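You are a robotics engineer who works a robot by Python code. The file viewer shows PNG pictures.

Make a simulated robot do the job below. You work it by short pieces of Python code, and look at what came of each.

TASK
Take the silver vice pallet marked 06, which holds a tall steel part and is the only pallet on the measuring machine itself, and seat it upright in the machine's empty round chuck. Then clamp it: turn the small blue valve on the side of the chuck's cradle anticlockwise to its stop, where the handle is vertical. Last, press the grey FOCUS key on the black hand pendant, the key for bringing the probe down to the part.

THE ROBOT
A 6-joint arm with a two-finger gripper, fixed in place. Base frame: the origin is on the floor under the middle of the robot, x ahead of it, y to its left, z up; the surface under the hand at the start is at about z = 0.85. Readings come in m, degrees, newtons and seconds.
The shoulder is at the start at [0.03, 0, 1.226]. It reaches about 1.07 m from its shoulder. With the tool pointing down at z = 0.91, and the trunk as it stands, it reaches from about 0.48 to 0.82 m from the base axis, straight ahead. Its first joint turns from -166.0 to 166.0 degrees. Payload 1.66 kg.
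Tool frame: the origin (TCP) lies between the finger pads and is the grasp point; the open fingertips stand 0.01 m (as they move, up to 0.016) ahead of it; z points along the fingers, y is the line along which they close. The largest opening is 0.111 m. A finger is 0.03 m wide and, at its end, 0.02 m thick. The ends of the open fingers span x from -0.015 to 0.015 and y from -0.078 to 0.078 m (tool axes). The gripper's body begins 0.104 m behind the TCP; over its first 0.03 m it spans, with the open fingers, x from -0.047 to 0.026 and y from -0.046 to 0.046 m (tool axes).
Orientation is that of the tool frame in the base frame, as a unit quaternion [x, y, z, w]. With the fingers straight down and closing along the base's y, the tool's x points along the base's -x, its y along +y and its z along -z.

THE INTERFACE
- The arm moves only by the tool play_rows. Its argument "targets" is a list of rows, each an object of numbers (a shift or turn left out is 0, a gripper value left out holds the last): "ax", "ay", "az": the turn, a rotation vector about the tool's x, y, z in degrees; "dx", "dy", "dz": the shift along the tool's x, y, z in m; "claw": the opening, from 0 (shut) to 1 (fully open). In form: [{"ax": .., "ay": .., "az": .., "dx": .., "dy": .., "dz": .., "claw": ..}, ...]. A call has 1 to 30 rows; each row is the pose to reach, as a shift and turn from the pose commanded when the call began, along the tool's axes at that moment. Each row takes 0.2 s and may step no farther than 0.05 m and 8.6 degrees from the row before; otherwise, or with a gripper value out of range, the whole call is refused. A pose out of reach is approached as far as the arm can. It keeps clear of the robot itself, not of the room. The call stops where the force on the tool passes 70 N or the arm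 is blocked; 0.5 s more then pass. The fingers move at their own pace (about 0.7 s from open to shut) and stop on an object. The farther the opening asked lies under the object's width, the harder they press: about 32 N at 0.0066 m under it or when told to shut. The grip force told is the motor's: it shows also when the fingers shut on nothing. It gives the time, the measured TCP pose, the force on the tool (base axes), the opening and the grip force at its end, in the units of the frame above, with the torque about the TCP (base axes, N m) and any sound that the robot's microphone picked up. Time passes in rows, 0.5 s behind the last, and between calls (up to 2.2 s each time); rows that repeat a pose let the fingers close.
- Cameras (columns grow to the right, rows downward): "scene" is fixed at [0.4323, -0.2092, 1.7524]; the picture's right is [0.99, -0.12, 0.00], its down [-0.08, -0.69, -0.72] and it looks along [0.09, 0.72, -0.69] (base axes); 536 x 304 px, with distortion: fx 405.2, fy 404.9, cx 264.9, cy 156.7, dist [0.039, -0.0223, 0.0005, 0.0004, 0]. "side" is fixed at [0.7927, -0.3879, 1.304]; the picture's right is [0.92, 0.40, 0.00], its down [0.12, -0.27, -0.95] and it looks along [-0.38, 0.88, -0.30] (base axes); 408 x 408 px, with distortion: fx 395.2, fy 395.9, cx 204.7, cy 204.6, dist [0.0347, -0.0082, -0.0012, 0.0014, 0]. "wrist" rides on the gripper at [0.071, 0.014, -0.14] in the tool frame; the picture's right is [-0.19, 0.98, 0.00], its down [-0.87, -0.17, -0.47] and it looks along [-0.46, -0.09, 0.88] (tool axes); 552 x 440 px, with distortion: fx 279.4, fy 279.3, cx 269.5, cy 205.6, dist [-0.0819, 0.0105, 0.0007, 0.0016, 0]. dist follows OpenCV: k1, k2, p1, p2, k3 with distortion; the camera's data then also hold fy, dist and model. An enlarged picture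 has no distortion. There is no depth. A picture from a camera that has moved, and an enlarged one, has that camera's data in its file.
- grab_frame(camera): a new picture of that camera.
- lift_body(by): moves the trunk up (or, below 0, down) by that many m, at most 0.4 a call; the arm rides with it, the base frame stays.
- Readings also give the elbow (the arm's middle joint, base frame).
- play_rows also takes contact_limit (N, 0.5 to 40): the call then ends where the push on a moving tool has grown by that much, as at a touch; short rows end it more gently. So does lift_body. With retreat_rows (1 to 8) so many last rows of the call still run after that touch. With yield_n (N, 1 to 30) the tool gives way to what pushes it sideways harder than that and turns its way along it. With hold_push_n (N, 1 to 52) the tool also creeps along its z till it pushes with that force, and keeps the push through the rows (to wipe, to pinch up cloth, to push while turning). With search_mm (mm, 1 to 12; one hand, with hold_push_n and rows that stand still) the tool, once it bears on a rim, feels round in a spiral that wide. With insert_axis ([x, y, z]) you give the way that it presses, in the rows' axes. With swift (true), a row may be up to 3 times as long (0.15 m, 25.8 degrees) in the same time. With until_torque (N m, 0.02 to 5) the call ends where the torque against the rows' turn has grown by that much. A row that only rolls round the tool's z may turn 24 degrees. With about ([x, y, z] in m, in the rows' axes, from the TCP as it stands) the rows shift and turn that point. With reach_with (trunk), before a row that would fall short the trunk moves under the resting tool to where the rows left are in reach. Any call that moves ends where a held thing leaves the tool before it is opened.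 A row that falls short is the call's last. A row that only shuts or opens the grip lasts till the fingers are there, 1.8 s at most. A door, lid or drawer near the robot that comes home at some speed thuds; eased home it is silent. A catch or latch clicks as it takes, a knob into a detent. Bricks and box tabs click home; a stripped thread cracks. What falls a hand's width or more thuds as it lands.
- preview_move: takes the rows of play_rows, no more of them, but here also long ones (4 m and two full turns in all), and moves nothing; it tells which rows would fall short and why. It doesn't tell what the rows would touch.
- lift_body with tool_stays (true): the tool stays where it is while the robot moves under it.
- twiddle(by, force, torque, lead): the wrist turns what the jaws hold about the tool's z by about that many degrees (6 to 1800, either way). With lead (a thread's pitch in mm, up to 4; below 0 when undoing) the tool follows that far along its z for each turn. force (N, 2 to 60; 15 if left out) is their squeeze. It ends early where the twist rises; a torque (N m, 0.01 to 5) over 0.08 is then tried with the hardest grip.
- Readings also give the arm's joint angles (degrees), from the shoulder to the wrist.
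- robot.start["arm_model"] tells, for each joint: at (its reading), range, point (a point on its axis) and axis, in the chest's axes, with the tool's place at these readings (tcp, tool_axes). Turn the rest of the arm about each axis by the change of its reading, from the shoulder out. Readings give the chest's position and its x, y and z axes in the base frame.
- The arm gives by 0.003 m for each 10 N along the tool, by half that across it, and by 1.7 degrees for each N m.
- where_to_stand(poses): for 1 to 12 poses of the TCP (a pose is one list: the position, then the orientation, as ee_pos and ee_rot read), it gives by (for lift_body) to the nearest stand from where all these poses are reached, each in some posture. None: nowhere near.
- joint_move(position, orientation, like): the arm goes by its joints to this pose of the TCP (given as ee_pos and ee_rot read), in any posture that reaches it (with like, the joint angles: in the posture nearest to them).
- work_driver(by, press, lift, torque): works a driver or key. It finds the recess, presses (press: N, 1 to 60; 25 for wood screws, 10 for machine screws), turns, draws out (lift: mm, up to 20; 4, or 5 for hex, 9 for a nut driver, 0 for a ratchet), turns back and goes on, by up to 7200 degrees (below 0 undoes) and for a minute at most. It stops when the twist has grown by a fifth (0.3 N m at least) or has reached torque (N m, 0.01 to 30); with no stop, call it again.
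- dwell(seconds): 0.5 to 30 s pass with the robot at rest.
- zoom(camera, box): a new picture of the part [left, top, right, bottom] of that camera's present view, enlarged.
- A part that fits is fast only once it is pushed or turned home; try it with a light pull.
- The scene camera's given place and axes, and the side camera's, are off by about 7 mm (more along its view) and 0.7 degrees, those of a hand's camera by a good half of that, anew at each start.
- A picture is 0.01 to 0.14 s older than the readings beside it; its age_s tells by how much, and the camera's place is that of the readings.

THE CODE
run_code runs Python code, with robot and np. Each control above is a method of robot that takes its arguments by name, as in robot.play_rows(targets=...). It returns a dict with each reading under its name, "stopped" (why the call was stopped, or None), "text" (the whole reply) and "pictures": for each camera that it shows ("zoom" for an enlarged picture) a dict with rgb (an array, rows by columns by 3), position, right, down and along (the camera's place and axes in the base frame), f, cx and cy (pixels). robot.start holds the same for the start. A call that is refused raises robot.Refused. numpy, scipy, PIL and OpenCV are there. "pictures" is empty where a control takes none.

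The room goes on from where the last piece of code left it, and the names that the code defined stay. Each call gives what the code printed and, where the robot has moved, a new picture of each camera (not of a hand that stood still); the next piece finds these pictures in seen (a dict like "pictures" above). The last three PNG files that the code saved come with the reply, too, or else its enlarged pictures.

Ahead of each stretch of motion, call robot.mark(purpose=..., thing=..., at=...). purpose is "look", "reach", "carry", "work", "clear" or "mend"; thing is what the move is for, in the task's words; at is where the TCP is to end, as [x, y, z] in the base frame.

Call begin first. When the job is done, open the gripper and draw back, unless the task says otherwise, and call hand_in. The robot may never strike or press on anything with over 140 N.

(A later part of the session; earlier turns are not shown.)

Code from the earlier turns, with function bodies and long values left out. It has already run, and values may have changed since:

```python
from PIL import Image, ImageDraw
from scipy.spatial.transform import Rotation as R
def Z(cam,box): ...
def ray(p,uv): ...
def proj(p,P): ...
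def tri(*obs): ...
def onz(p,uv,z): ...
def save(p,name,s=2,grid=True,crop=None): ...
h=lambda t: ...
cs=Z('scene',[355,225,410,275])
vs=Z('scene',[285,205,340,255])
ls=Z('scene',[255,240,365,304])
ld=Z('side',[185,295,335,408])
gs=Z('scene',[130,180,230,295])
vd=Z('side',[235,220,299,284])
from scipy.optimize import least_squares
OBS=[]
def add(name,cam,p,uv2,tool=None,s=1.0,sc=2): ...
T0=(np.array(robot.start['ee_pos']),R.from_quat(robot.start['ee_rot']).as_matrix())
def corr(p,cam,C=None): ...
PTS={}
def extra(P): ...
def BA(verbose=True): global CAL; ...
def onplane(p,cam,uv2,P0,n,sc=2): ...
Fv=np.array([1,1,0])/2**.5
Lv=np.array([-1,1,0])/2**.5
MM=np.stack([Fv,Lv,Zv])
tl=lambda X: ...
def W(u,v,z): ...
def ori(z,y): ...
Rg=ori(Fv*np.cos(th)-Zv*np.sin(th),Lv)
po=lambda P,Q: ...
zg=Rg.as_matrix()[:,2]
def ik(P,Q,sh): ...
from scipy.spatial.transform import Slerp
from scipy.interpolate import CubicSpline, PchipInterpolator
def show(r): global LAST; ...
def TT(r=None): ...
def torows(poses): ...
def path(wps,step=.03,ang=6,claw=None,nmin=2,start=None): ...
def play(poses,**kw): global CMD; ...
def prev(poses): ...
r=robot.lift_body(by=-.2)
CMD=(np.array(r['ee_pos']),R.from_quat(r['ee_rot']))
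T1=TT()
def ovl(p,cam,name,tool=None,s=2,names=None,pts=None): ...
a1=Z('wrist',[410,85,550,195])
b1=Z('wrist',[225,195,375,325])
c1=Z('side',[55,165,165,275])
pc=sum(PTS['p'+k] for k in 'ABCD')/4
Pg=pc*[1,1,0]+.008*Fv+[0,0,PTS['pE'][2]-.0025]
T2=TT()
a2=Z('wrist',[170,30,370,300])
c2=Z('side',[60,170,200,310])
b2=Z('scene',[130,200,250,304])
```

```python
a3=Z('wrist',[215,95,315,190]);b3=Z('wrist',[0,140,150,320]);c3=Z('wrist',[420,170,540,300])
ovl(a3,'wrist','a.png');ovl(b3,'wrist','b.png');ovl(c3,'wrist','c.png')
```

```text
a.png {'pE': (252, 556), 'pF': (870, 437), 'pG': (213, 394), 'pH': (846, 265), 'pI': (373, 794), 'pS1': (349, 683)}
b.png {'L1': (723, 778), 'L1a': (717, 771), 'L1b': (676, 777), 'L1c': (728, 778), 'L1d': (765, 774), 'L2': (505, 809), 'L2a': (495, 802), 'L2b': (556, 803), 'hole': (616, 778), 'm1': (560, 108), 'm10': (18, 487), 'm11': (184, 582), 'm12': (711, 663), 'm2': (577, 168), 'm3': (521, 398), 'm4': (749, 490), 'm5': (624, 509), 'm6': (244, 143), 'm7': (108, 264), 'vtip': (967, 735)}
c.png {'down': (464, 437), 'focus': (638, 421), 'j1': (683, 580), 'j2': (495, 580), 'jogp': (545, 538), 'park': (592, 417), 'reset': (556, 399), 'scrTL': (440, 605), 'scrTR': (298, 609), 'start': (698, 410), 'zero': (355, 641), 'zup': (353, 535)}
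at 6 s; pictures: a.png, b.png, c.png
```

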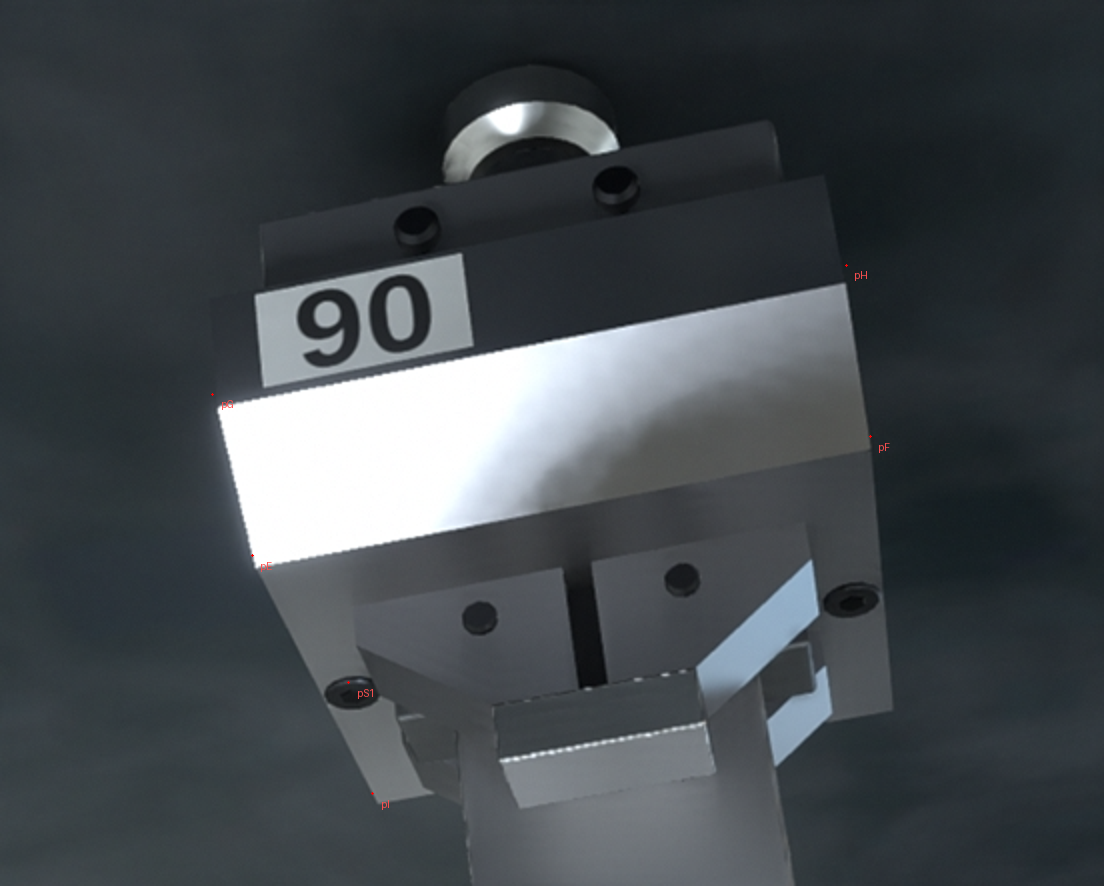

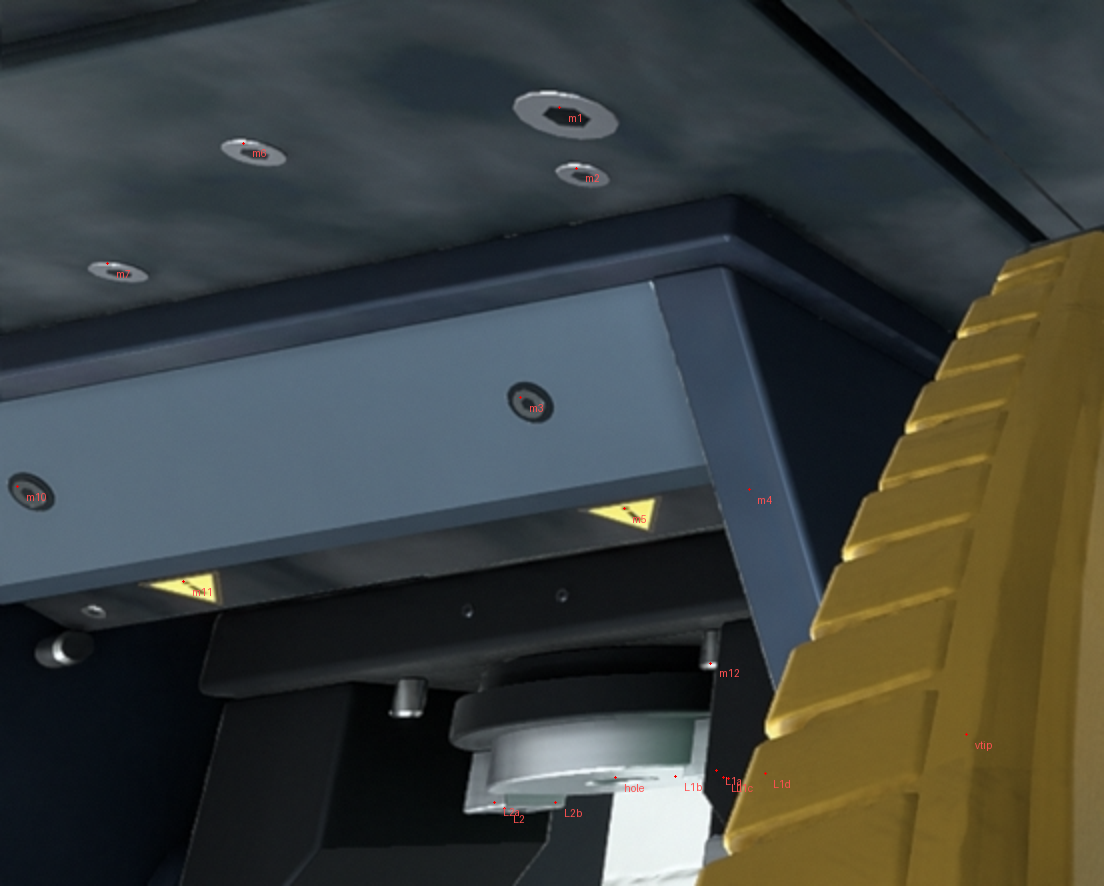

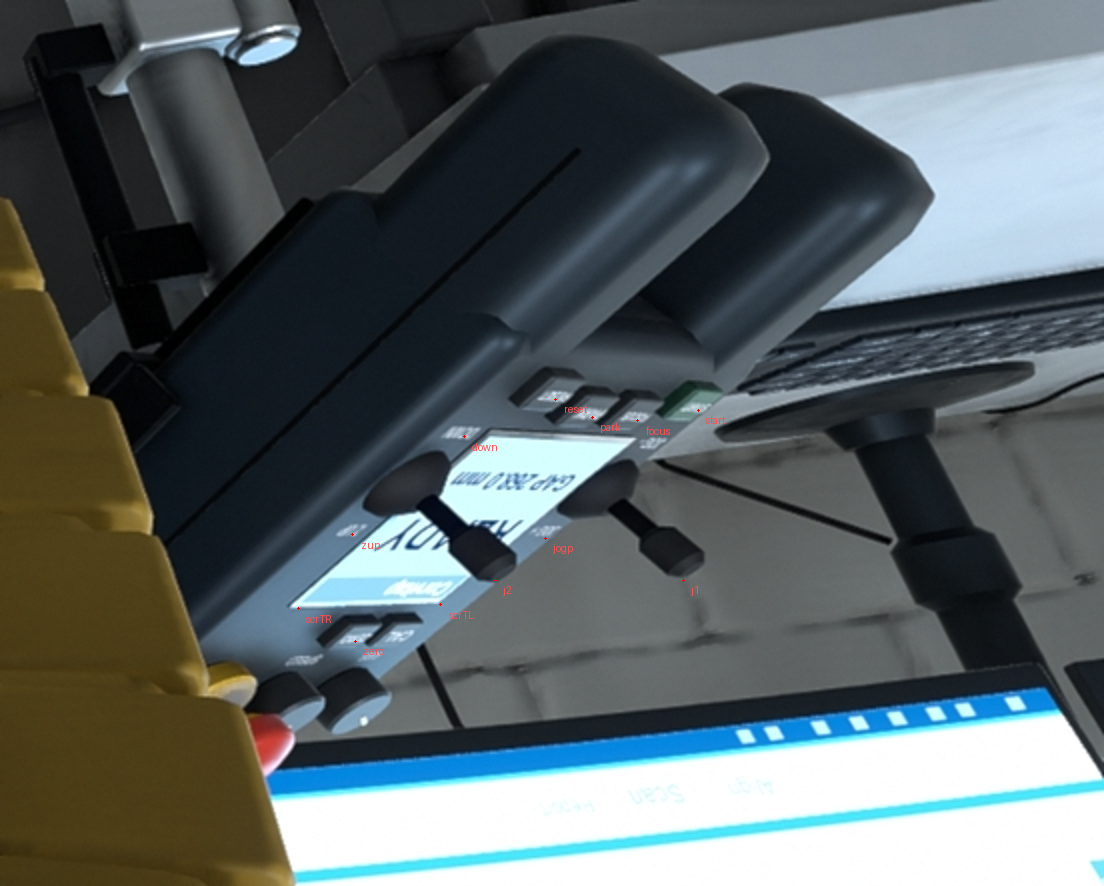

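```python
for k,u in {'pE':(256,568),'pF':(871,449),'pG':(218,408),'pH':(846,283),'pI':(377,802),'pS1':(352,693)}.items(): add(k,'wrist',a3,u)
for k,u in {'pA':(655,743),'pB':(535,761)}.items(): add(k,'wrist',a2,u)
for k,u in {'m1':(566,116),'m2':(582,176),'m3':(529,404),'m6':(253,153),'m7':(118,273),'m10':(31,493),'m5':(632,513),'m11':(195,587),'m12':(710,666),'hole':(622,779)}.items(): add(k,'wrist',b3,u)
for k,u in {'reset':(554,396),'park':(588,410),'focus':(631,413),'start':(694,406),'zero':(355,636),'zup':(351,530),'down':(461,433),'jogp':(545,531),'scrTR':(291,607),'scrTL':(442,602)}.items(): add(k,'wrist',c3,u,s=1.5)
for k,u in {'g1':(331,318),'g2':(396,256),'g3':(282,273),'g4':(347,211)}.items(): add(k,'side',c2,u,tool=T2,s=.7)
for k,u in {'g1':(499,384),'g2':(541,304),'g3':(457,387),'g4':(501,305)}.items(): add(k,'scene',b2,u,tool=T2,s=.7)
for k,u in {'g3':(188,83),'g4':(298,94)}.items(): add(k,'side',c1,u,tool=T1,s=.7)
for k,u in {'g3':(421,111),'g4':(554,99)}.items(): add(k,'scene',gs,u,tool=T0,s=.7)
BA(['pA','pB','pC','pD','pE','pF','pG','pH','pI','hole','col','g1','g2','g3','g4','t1','t2','focus','m1'])
pc=sum(PTS['p'+k] for k in 'ABCD')/4;print(pc,MM@pc,MM@((PTS['pF']+PTS['pI'])/2))
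for a,b in('EF','GH','EI'):
    d=PTS['p'+b]-PTS['p'+a];print(np.degrees(np.arctan2(d[1],d[0])),np.linalg.norm(d))
for uv in[(345,625),(806,640),(305,527),(783,440),(203,548),(890,420)]:
    print(uv,(T2[1].T@(onplane(a2,'wrist',uv,T2[0]+T2[1]@[.014,0,0],T2[1][:,0])-T2[0])).round(4))
```

```text
cost 48.71301443642959 211
scene [ 5.7  8.5 -1.8] [0.  0.3 0.3] sd [0.8 0.7 1.5] [0.05 0.04 0.06]
side [ 0.9 -3.3  1.3] [-0.15  0.08  0.49] sd [0.8 1.1 1.4] [0.05 0.06 0.05]
wrist [ 1.6  1.1 -9.5] [-0.06 -0.25  0.06] sd [0.9 1.  0.7] [0.03 0.05 0.05]
col [0.5215 0.5117 0.8485] [1.  2.5 1.9]
focus [0.367 0.838 0.925] [0.8 2.3 1.3]
g1 [ 0.0157 -0.0433 -0.1212] [0.5 0.9 1.1]
g2 [-0.0148 -0.0433 -0.1211] [0.5 0.9 1.1]
g3 [ 0.0158 -0.0429 -0.145 ] [0.5 1.  1.1]
g4 [-0.0149 -0.0432 -0.1451] [0.5 1.  1.1]
hole [0.7683 0.2629 0.9615] [0.6 1.2 1.2]
m1 [0.5306 0.2225 0.8521] [0.5 1.1 1.2]
pA [0.3741 0.3563 0.9794] [0.4 1.1 1.1]
pB [0.3916 0.3388 0.9793] [0.4 1.1 1.1]
pC [0.3962 0.343  0.9796] [0.4 1.1 1.1]
pD [0.3787 0.3607 0.9796] [0.4 1.1 1.1]
pE [0.3871 0.3186 0.9054] [0.4 1.1 1.1]
pF [0.3537 0.3519 0.9052] [0.4 1.1 1.1]
pG [0.3815 0.3128 0.8963] [0.4 1.1 1.1]
pH [0.3479 0.3462 0.8961] [0.4 1.1 1.1]
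pI [0.4161 0.3473 0.9051] [0.5 1.1 1.1]
t1 [ 0.0147 -0.0774  0.0002] [0.9 1.2 1.2]
t2 [-0.013  -0.0771 -0.    ] [0.9 1.2 1.2]
[0.3851562  0.34969434 0.97947236] [ 0.5196178  -0.02507533  0.97947236] [ 0.51937192 -0.02493668  0.90514577]
135.1372855181359 0.047231948413984155
135.1365088603165 0.047326741245146
44.79067746303739 0.04083381659864428
(345, 625) [ 0.014  -0.0282 -0.0347]
(806, 640) [ 0.014   0.0341 -0.0576]
(305, 527) [ 0.014  -0.0455  0.0072]
(783, 440) [0.014  0.0461 0.0077]
(203, 548) [ 0.014  -0.0658  0.0059]
(890, 420) [0.014  0.0655 0.008 ]
at 6 s; pictures: none, as the robot has not moved
```

```python
Pg=W(.5195+.008,-.0247,.9022)
robot.mark(purpose='reach',thing='silver vice pallet 06',at=[float(x) for x in Pg])
play(path([(Pg,Rg)],step=.014,claw=(.78,.58)));
T3=TT()
a=Z('wrist',[170,100,370,320]);c=Z('side',[125,215,205,295]);b=Z('scene',[175,215,245,280])
ovl(a,'wrist','a.png');ovl(b,'scene','b.png',T3);ovl(c,'side','c.png',T3)
```

```text
{'stopped': None, 't': 7.1, 'ee_pos': [0.3903, 0.356, 0.9016], 'ee_rot': [-0.358, 0.869, 0.133, 0.315], 'ft_force': [0.1, 0.7, -0.5], 'moment': [-0.02, -0.05, -0.01], 'gripper_width': 0.0644, 'grip_force': 1.1, 'joint angles': [-44.2, 11.3, 0.0, 150.0, 1.1, 50.0, -1.1], 'chest position': [0.0008, 0.0, 1.0255]} uvz [ 0.5277 -0.0243  0.9016]
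a.png {'col': (675, 471), 'pE': (348, 365), 'pF': (712, 296), 'pG': (323, 274), 'pH': (698, 200), 'pI': (427, 466), 'pS1': (410, 420)}
b.png {'f1': (471, 434), 'f2': (506, 370), 'g1': (437, 460), 'g2': (501, 341), 'pA': (504, 123), 'pB': (579, 174), 'pC': (597, 157), 'pD': (522, 106), 'pE': (589, 416), 'pF': (453, 318), 'pG': (570, 458), 'pH': (434, 359), 'pI': (698, 307), 'pS1': (636, 355), 't1': (798, 512), 't2': (849, 414), 'g3': (378, 463), 'g4': (444, 341)}
c.png {'f1': (173, 281), 'f2': (232, 225), 'g1': (125, 283), 'g2': (232, 178), 'pA': (419, 161), 'pB': (451, 199), 'pC': (478, 194), 'pD': (446, 156), 'pE': (401, 539), 'pF': (344, 455), 'pG': (368, 583), 'pH': (312, 497), 'pI': (577, 509), 'pS1': (486, 518), 't1': (554, 689), 't2': (646, 594), 'g3': (44, 211), 'g4': (154, 104)}
at 7 s; pictures: scene, wrist, side, a.png, b.png, c.png
```

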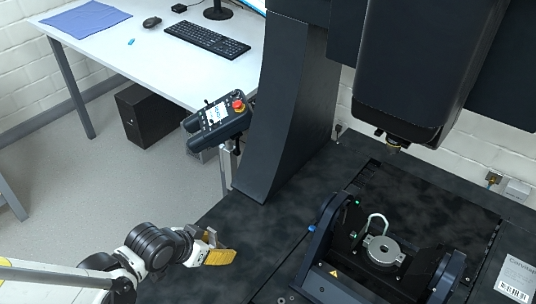

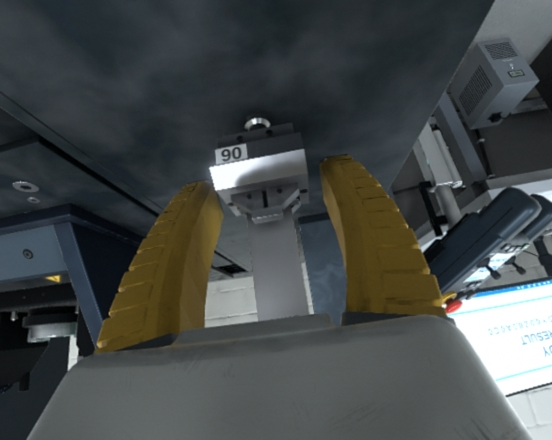

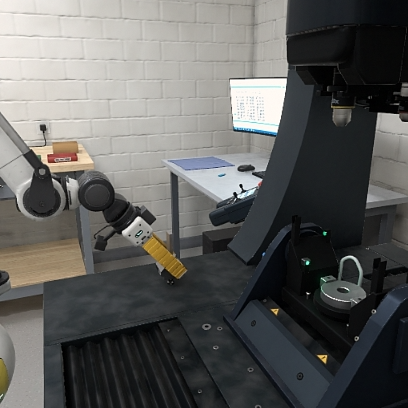

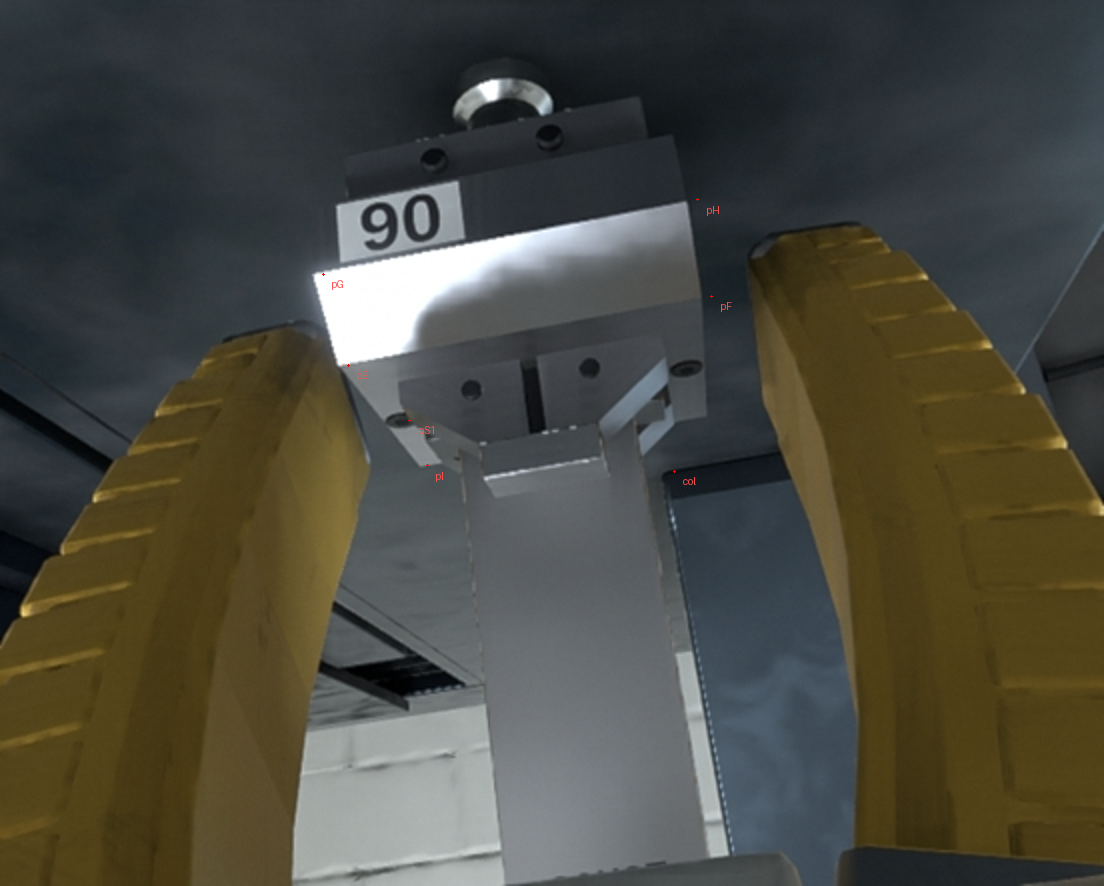

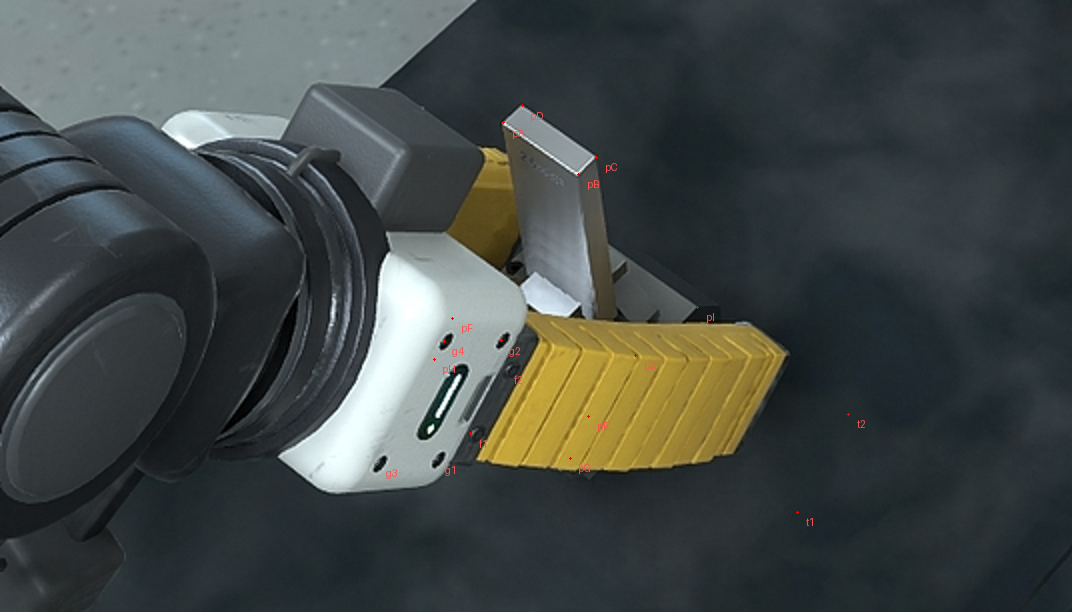

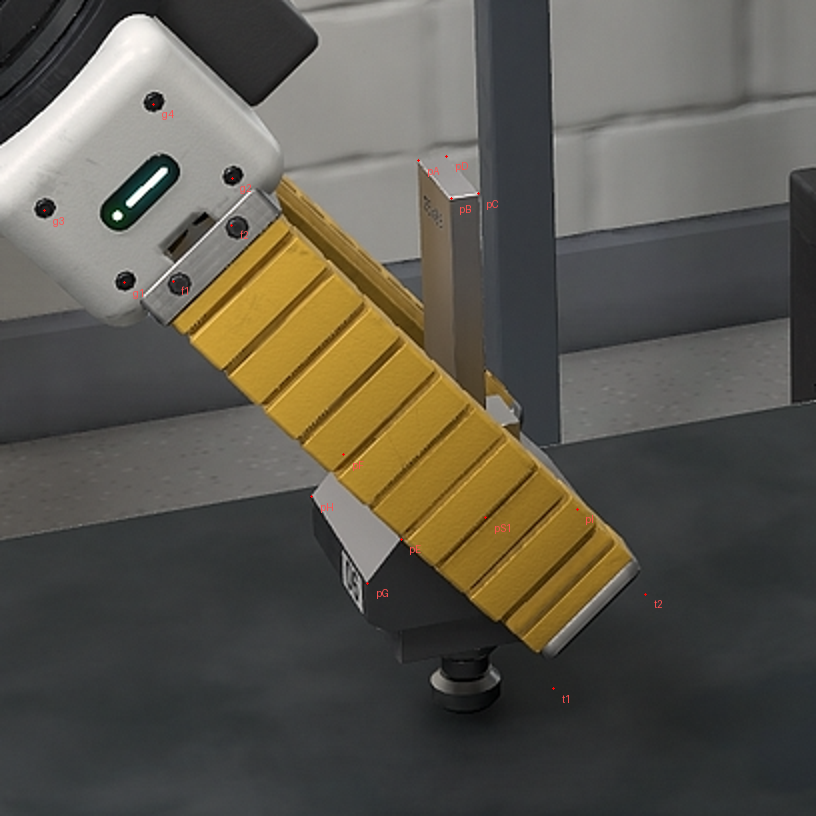

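```python
for uv in[(192,860),(200,690),(235,525),(280,420),(322,345),(858,840),(856,710),(835,550),(790,390),(752,260)]:
    print(uv,(T3[1].T@(onplane(a,'wrist',uv,T3[0]+T3[1]@[.0135,0,0],T3[1][:,0])-T3[0])).round(4))
# pallet model: origin on axis at plate bottom, axes F,L,Z
PO=W(.5195,-.025,.8735)
PM={k:MM@(PTS['p'+k]-PO) for k in ['A','B','C','D','E','F','G','H','I','S1']}
PM['J']=PM['I']*[1,-1,1];PM['S2']=PM['S1']*[1,-1,1]
def pose_fit(obs,P0,Q0=None):
    Q0=Q0 or R.from_matrix(MM.T)
    def f(x):
        Q=R.from_rotvec(x[3:])*Q0
        return np.concatenate([proj(corr(p,c),P0+x[:3]+Q.apply(PM[k]))[0]-np.array(h(u)) for c,p,d in obs for k,u in d.items()])
    s=least_squares(f,np.zeros(6),x_scale=.001)
    print('rms',np.sqrt(np.mean(s.fun**2)).round(2),'uvz',(MM@(P0+s.x[:3])).round(4),'rot FLZ',np.degrees(MM@s.x[3:]).round(2))
    return P0+s.x[:3],R.from_rotvec(s.x[3:])*Q0
Pp,Qp=pose_fit([('wrist',a,{'E':(339,366),'F':(702,298),'G':(314,275),'H':(687,202),'I':(418,466),'J':(707,416),'S1':(400,420),'S2':(686,368)})],PO)
print(T3[1].T@(Pp+Qp.apply([0,0,.025])-T3[0]))
```

```text
(192, 860) [ 0.0135 -0.0256 -0.0939]
(200, 690) [ 0.0135 -0.0307 -0.0746]
(235, 525) [ 0.0135 -0.0348 -0.0467]
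(280, 420) [ 0.0135 -0.0353 -0.0215]
(322, 345) [ 0.0135 -0.0341  0.0023]
(858, 840) [ 0.0135  0.0216 -0.0999]
(856, 710) [ 0.0135  0.0242 -0.0884]
(835, 550) [ 0.0135  0.0271 -0.0687]
(790, 390) [ 0.0135  0.0291 -0.0374]
(752, 260) [0.0135 0.0315 0.0049]
rms 0.37 uvz [ 0.5194 -0.0263  0.8733] rot FLZ [ 0.05  0.2  -0.18]
[ 0.00841706 -0.00208272 -0.00280024]
at 7 s; pictures: none, as the robot has not moved
```

```python
print('low corner',MM@onplane(c,'side',(548,657),W(0,-.025-.050,0),Lv))
Pg2=Pg+W(-.001,0,.001)
robot.mark(purpose='reach',thing='silver vice pallet 06',at=[float(x) for x in Pg2])
play([(Pg2,Rg,.5),(Pg2,Rg,.44),(Pg2,Rg,.38),(Pg2,Rg,0.)]);
T4=TT()
a=Z('wrist',[190,100,340,260]);c=Z('side',[125,215,205,295]);b=Z('scene',[175,215,245,280])
ovl(a,'wrist','a.png');ovl(b,'scene','b.png',T4);ovl(c,'side','c.png',T4)
```

```text
low corner [ 0.5237729  -0.075       0.88449514]
{'stopped': None, 't': 9.1, 'ee_pos': [0.3903, 0.3553, 0.904], 'ee_rot': [-0.36, 0.869, 0.131, 0.314], 'ft_force': [0.6, 0.4, 3.5], 'moment': [0.01, 0.01, 0.0], 'gripper_width': 0.0437, 'grip_force': 32.2, 'joint angles': [-44.3, 10.8, 0.0, 149.5, 0.8, 50.2, -1.0], 'chest position': [0.0005, -0.0003, 1.0255]} uvz [ 0.5272 -0.0247  0.904 ]
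a.png {'col': (746, 648), 'pE': (290, 490), 'pF': (786, 397), 'pG': (256, 365), 'pH': (766, 265), 'pI': (400, 631), 'pS1': (375, 567)}
b.png {'f1': (470, 428), 'f2': (506, 363), 'g1': (437, 454), 'g2': (501, 334), 'pA': (504, 123), 'pB': (579, 174), 'pC': (597, 157), 'pD': (522, 106), 'pE': (589, 416), 'pF': (453, 318), 'pG': (570, 458), 'pH': (434, 359), 'pI': (698, 307), 'pS1': (636, 355), 't1': (798, 508), 't2': (849, 410), 'g3': (377, 457), 'g4': (444, 334)}
c.png {'f1': (173, 269), 'f2': (231, 213), 'g1': (124, 271), 'g2': (232, 166), 'pA': (419, 161), 'pB': (451, 199), 'pC': (478, 194), 'pD': (446, 156), 'pE': (401, 539), 'pF': (344, 455), 'pG': (368, 583), 'pH': (312, 497), 'pI': (577, 509), 'pS1': (486, 518), 't1': (553, 679), 't2': (645, 584), 'g3': (44, 198), 'g4': (153, 91)}
at 9 s; pictures: scene, wrist, side, a.png, b.png, c.png
```

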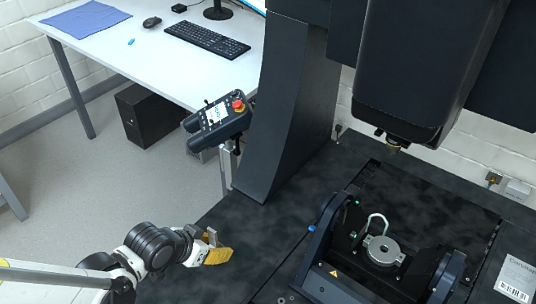

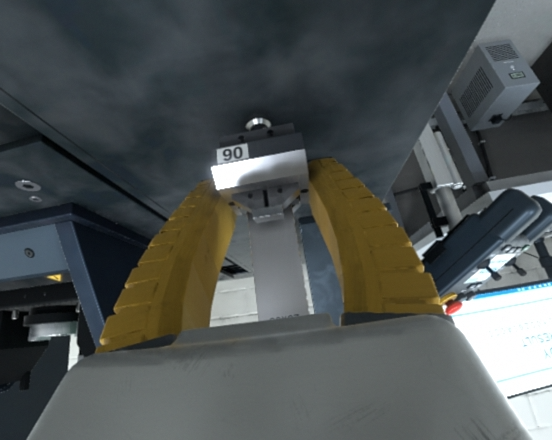

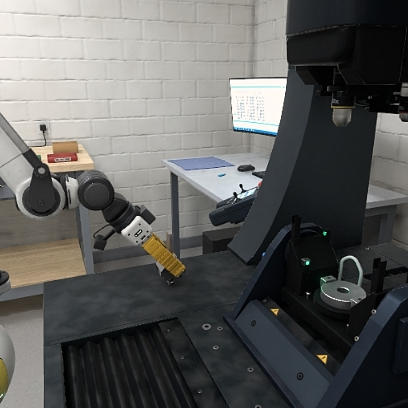

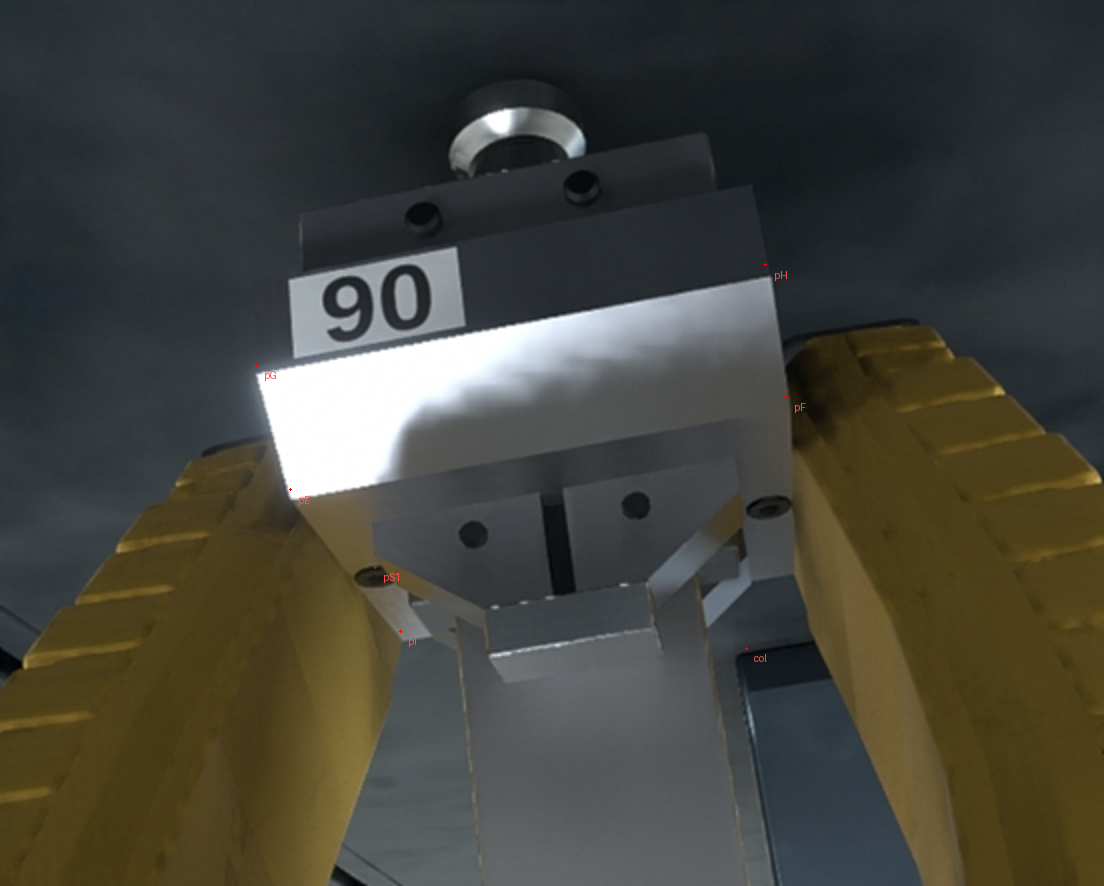

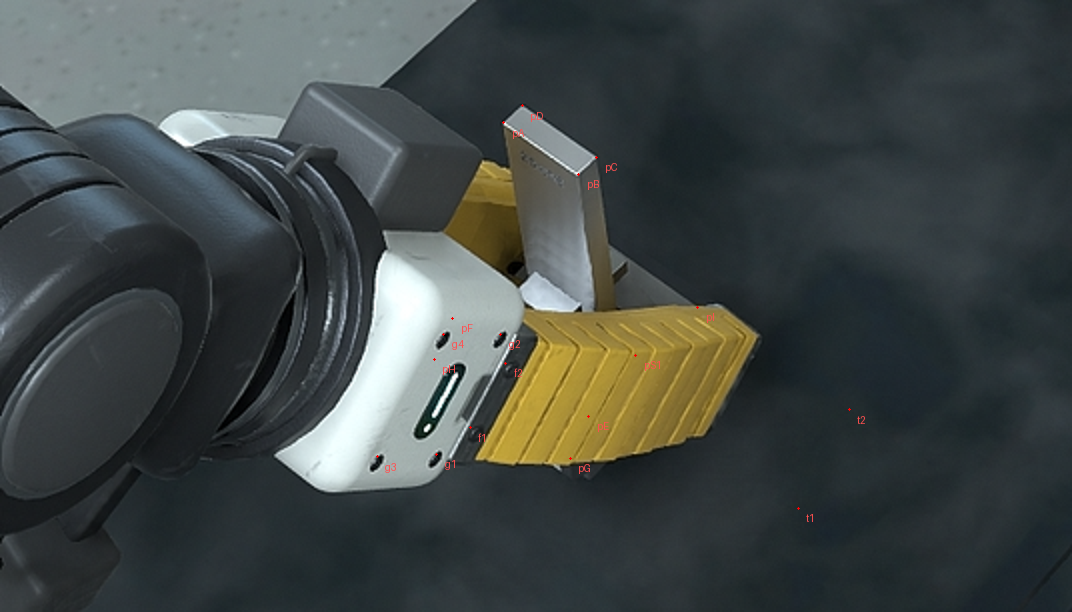

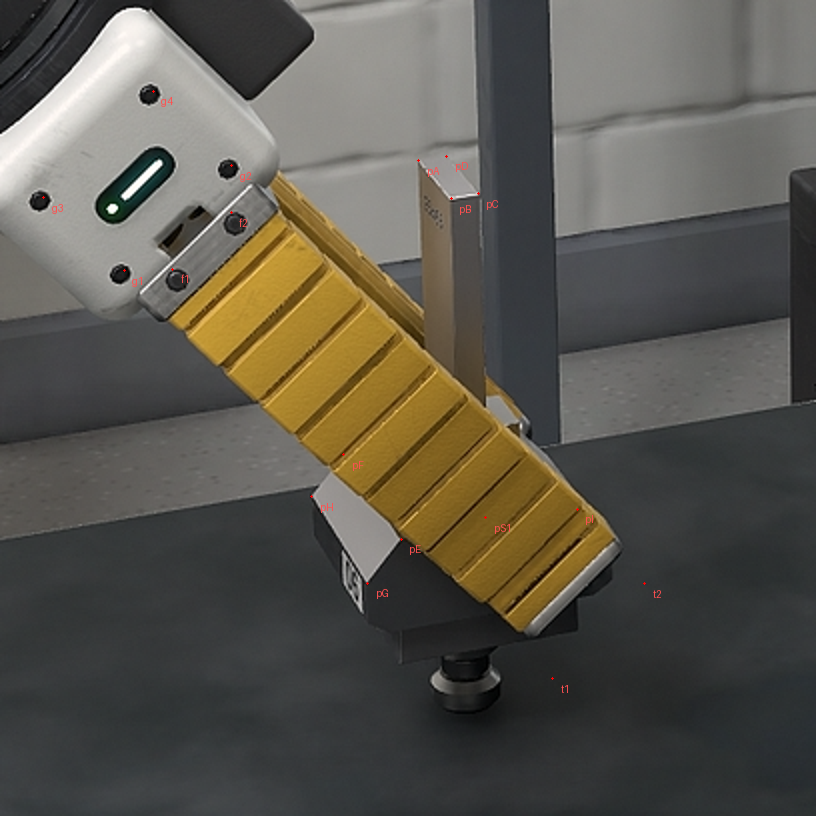

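```python
def t2(*obs):
    X,e=tri(*[(corr(p,c),h(u)) for c,p,u in obs]);return (MM@X).round(4),e
print('hole',MM@PTS['hole'])
print('led',t2(('scene',cs,(205,136)),('side',ld,(667,15))))
print('sup',t2(('scene',cs,(160,222)),('side',ld,(637,68))))
print('supb',t2(('scene',cs,(122,373)),('side',ld,(625,194))))
print('suptop',t2(('scene',vs,(830,190)),('side',vd,(692,252))))
print('cheek knee',t2(('scene',vs,(690,315)),('side',vd,(503,378))))
print('cheek knee out',t2(('scene',vs,(595,262)),('side',vd,(433,333))))
print('cheek foot',t2(('scene',ls,(380,413)),('side',ld,(245,305))))
uh,vh,zh=MM@PTS['hole']
Ph=W(uh+.008,vh,1.03)
pl=path([(W(.527,-.028,.96),Rg),(W(.53,-.09,1.02),Rg),(W(.545,-.25,1.04),Rg),(W(.60,-.345,1.04),Rg),(W(.66,vh,1.036),Rg),(Ph-.012*Fv,Rg)],step=.025)
prev(pl)
for p in pl: print((MM@p[0]).round(3),end=' ')
```

```text
hole [ 0.72915027 -0.35736242  0.96147073]
led (array([ 0.6974, -0.2968,  0.9923]), [0.0002, 0.0002])
sup (array([ 0.6883, -0.2954,  0.9742]), [0.0004, 0.0004])
supb (array([ 0.6862, -0.2964,  0.9279]), [0.0002, 0.0002])
suptop (array([ 0.6882, -0.2506,  1.0204]), [0.0001, 0.0001])
cheek knee (array([ 0.6639, -0.2388,  0.9994]), [0.0003, 0.0003])
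cheek knee out (array([ 0.664 , -0.2184,  0.9985]), [0.0004, 0.0004])
cheek foot (array([ 0.582 , -0.2183,  0.8635]), [0.0001, 0.0001])
27 every row is in reach
[ 0.527 -0.025  0.908] [ 0.527 -0.025  0.918] [ 0.527 -0.026  0.932] [ 0.527 -0.027  0.95 ] [ 0.527 -0.03   0.969] [ 0.528 -0.044  0.989] [ 0.529 -0.065  1.007] [ 0.53  -0.087  1.019] [ 0.531 -0.107  1.024] [ 0.532 -0.13   1.029] [ 0.534 -0.154  1.033] [ 0.536 -0.179  1.036] [ 0.539 -0.204  1.038] [ 0.542 -0.229  1.04 ] [ 0.545 -0.251  1.04 ] [ 0.552 -0.275  1.04 ] [ 0.563 -0.3    1.04 ] [ 0.576 -0.323  1.04 ] [ 0.592 -0.34   1.04 ] [ 0.609 -0.348  1.04 ] [ 0.633 -0.355  1.038] [ 0.658 -0.357  1.036] [ 0.68  -0.357  1.034] [ 0.698 -0.357  1.033] [ 0.711 -0.357  1.031] [ 0.721 -0.357  1.03 ] [ 0.725 -0.357  1.03 ]
at 9 s; pictures: scene, wrist, side
```

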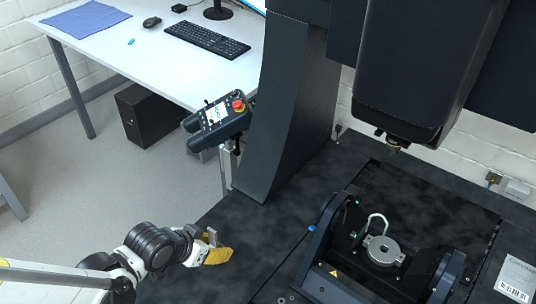

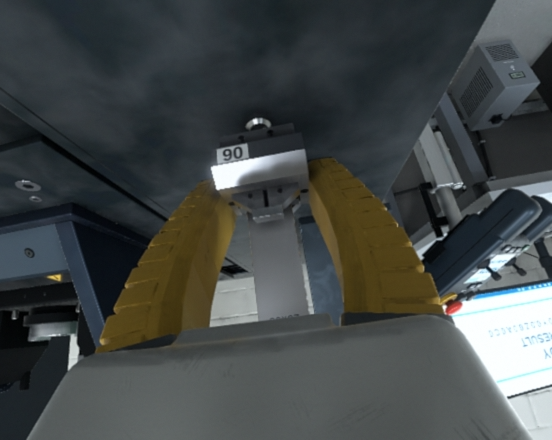

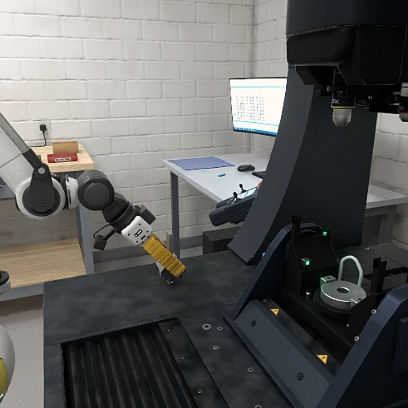

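```python
robot.mark(purpose='carry',thing='silver vice pallet 06',at=[float(x) for x in W(uh+.008,vh,.992)])
pl=path([(W(.527,-.028,.96),Rg),(W(.53,-.09,1.02),Rg),(W(.545,-.25,1.04),Rg),(W(.60,-.345,1.04),Rg),(W(.66,vh,1.037),Rg),(W(.715,vh,1.032),Rg)],step=.025)
play(pl)
T5=TT()
a5=Z('wrist',[180,70,340,230]);c5=Z('side',[285,200,385,310]);b5=Z('scene',[335,180,425,275])
ovl(a5,'wrist','a.png');ovl(b5,'scene','b.png',T5);ovl(c5,'side','c.png',T5)
```

```text
{'stopped': None, 't': 14.8, 'ee_pos': [0.7592, 0.2536, 1.0303], 'ee_rot': [-0.36, 0.869, 0.131, 0.314], 'ft_force': [0.0, 0.2, -5.5], 'moment': [0.01, -0.05, -0.02], 'gripper_width': 0.0437, 'grip_force': 32.4, 'joint angles': [-12.8, 33.3, 0.0, 109.5, 24.1, 57.3, -39.3], 'chest position': [0.0009, -0.0001, 1.0255]} uvz [ 0.7162 -0.3575  1.0303]
a.png {'L1': (846, 264), 'L1a': (896, 188), 'L1b': (785, 210), 'L1c': (792, 325), 'L1d': (892, 304), 'L2': (280, 379), 'L2a': (302, 309), 'L2b': (357, 412), 'hole': (557, 294)}
b.png {'L1': (464, 378), 'L1a': (433, 391), 'L1b': (468, 412), 'L1c': (498, 368), 'L1d': (462, 349), 'L2': (670, 495), 'L2a': (635, 508), 'L2b': (664, 462), 'f1': (668, 445), 'f2': (696, 394), 'g1': (652, 466), 'g2': (703, 370), 'hole': (562, 442), 'm12': (374, 462), 'm4': (151, 545), 'm5': (241, 601), 't1': (791, 517), 't2': (832, 439), 'vtip': (80, 315), 'g3': (641, 466), 'g4': (696, 367)}
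c.png {'L1': (361, 577), 'L1a': (305, 577), 'L1b': (342, 603), 'L1c': (421, 585), 'L1d': (381, 559), 'L2': (591, 733), 'L2a': (525, 732), 'L2b': (609, 711), 'f1': (311, 169), 'f2': (371, 109), 'g1': (266, 170), 'g2': (377, 58), 'hole': (469, 670), 'm12': (213, 686), 't1': (665, 610), 't2': (757, 510), 'g3': (204, 89)}
at 15 s; pictures: scene, wrist, side, a.png, b.png, c.png
```

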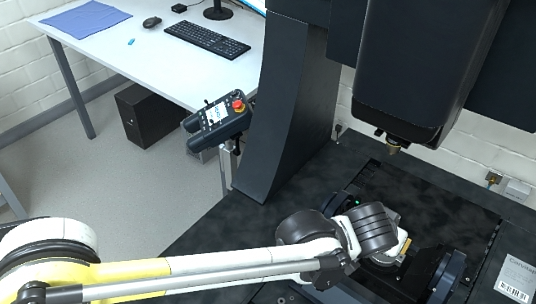

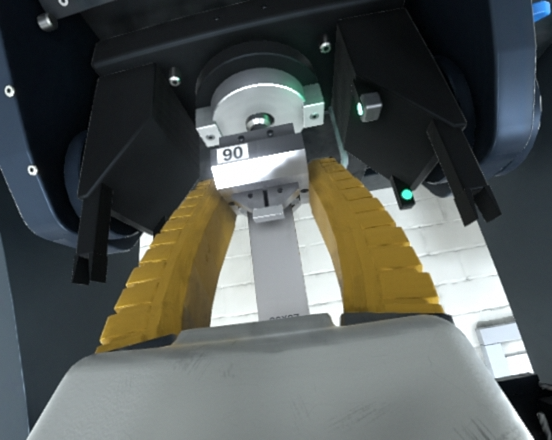

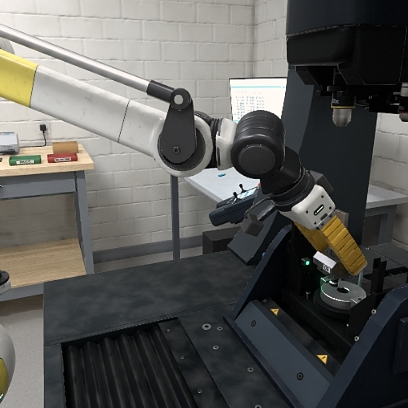

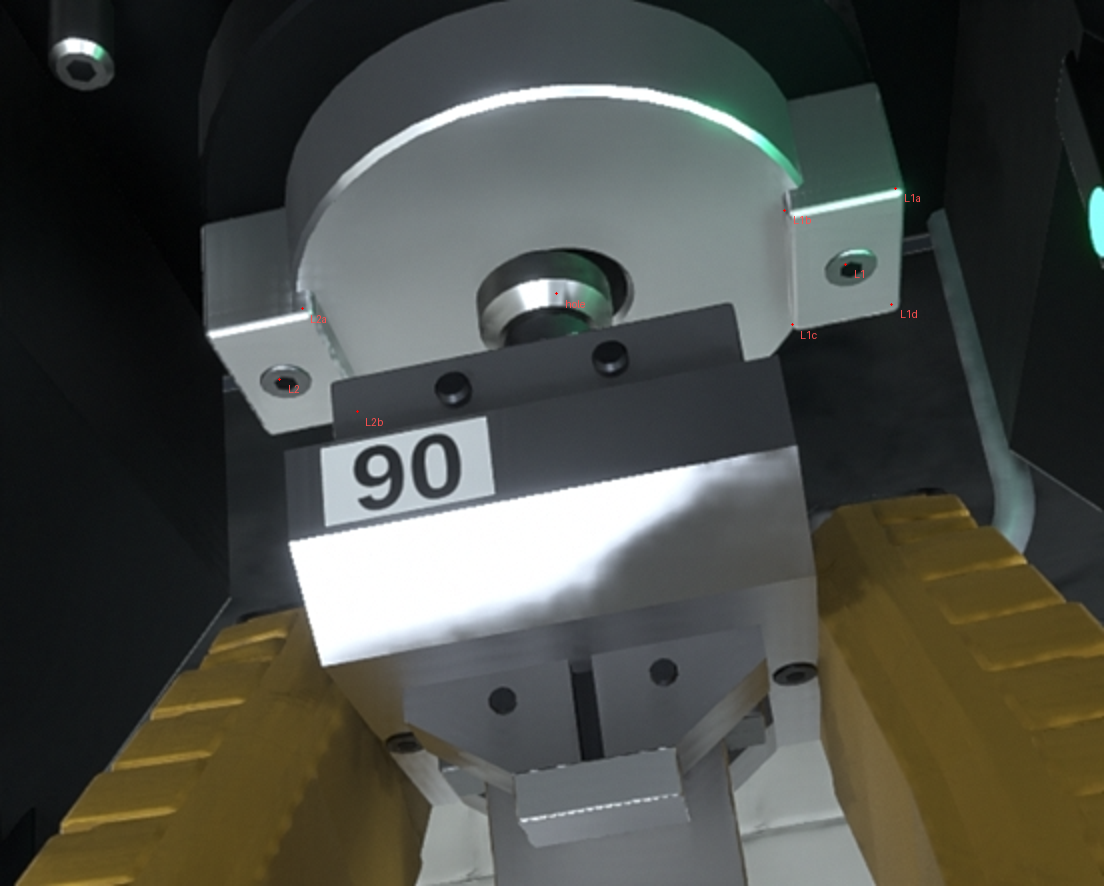

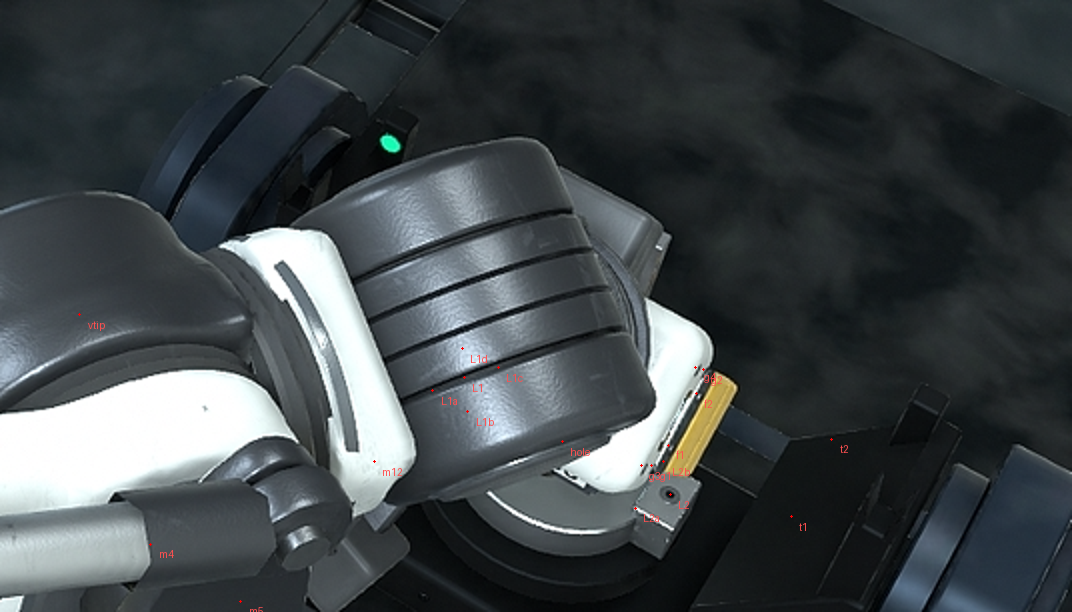

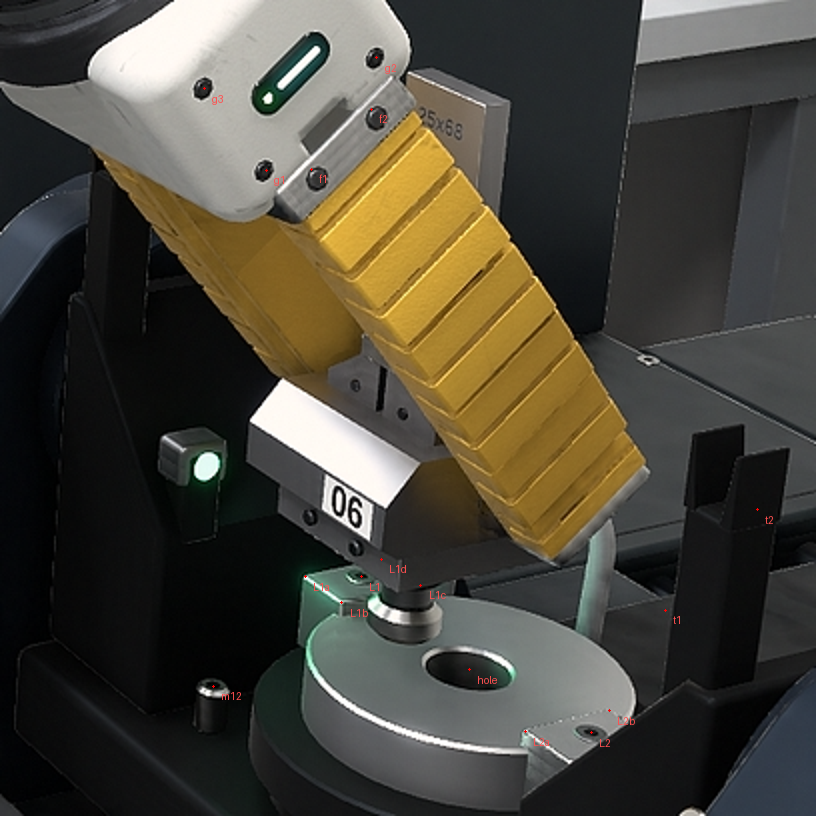

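```python
wob={'E':(324,665),'F':(814,575),'G':(290,543),'H':(797,445),'I':(431,805),'S1':(406,742),'S2':(794,674)}
wob={k:(u-5.5,v-3.2) for k,(u,v) in wob.items()}
Pp,Qp=pose_fit([('wrist',a5,wob),('side',c5,{'E':(421,461),'F':(282,378),'G':(389,509),'H':(248,423),'B':(483,105),'C':(510,99),'D':(436,68)})],W(.708,-.357,1.0))
stud=Pp+Qp.apply([0,0,-.0185])
print('stud',MM@stud,(proj(corr(c5,'side'),stud)+.5)*2,(proj(corr(a5,'wrist'),stud)+.5)*2+[5.5,3.2])
print('stud tri',t2(('wrist',a5,(545-5.5,322-3.2)),('side',c5,(405,607))))
print('hole',MM@PTS['hole'],MM@(PTS['L1']+PTS['L2'])/2)
v5=Z('wrist',[490,0,552,55]);ovl(v5,'wrist','a.png')
```

```text
rms 0.82 uvz [ 0.709  -0.3579  1.0004] rot FLZ [-0.09 -0.04 -0.39]
stud [ 0.70896903 -0.35790899  0.98185464] [[407.41308295 607.91271665]] [[546.28083262 325.71968857]]
stud tri (array([ 0.7082, -0.3579,  0.9821]), [0.0002, 0.0002])
hole [ 0.72915027 -0.35736242  0.96147073] [ 0.72859741 -0.35771883  0.96668526]
a.png {'vtip': (970, 54)}
at 15 s; pictures: a.png
```

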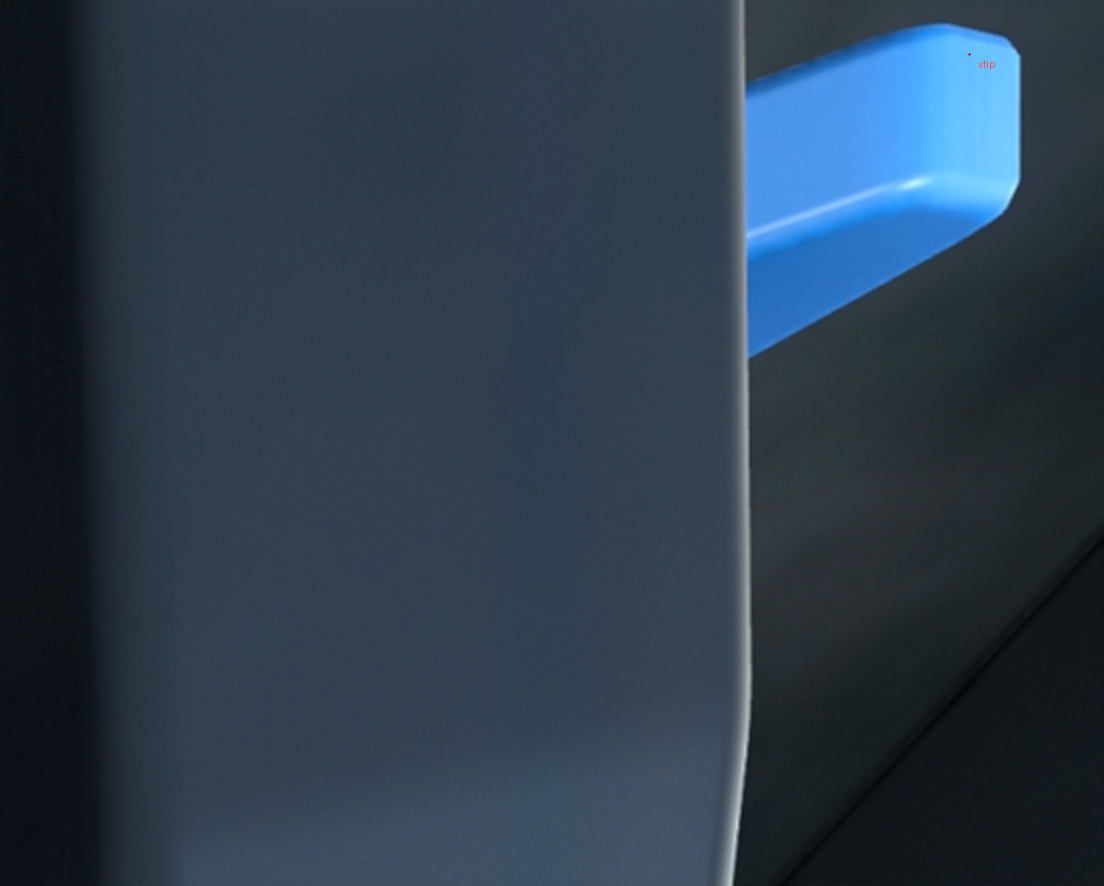

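```python
robot.mark(purpose='carry',thing='silver vice pallet 06',at=[float(x) for x in W(.7356,-.3572,.992)])
play(path([(W(.7356,-.3572,1.022),Rg)],step=.008))
T6=TT()
a6=Z('wrist',[180,60,340,220]);c6=Z('side',[305,245,375,315])
ovl(a6,'wrist','a.png',names=['L1','L2','hole']);ovl(c6,'side','c.png',names=['L1','L2','hole'])
```

```text
{'stopped': None, 't': 16.1, 'ee_pos': [0.7733, 0.2698, 1.0225], 'ee_rot': [-0.36, 0.869, 0.131, 0.314], 'ft_force': [0.1, 0.1, -5.3], 'moment': [0.04, 0.0, 0.04], 'gripper_width': 0.0437, 'grip_force': 32.1, 'joint angles': [-13.9, 36.6, 0.0, 109.0, 23.4, 56.9, -38.2], 'chest position': [0.0009, -0.0001, 1.0255]} uvz [ 0.7376 -0.356   1.0225]
a.png {'L1': (854, 272), 'L2': (221, 402), 'hole': (530, 307)}
c.png {'L1': (275, 382), 'L2': (637, 628), 'hole': (445, 528)}
at 16 s; pictures: scene, wrist, side, a.png, c.png
```

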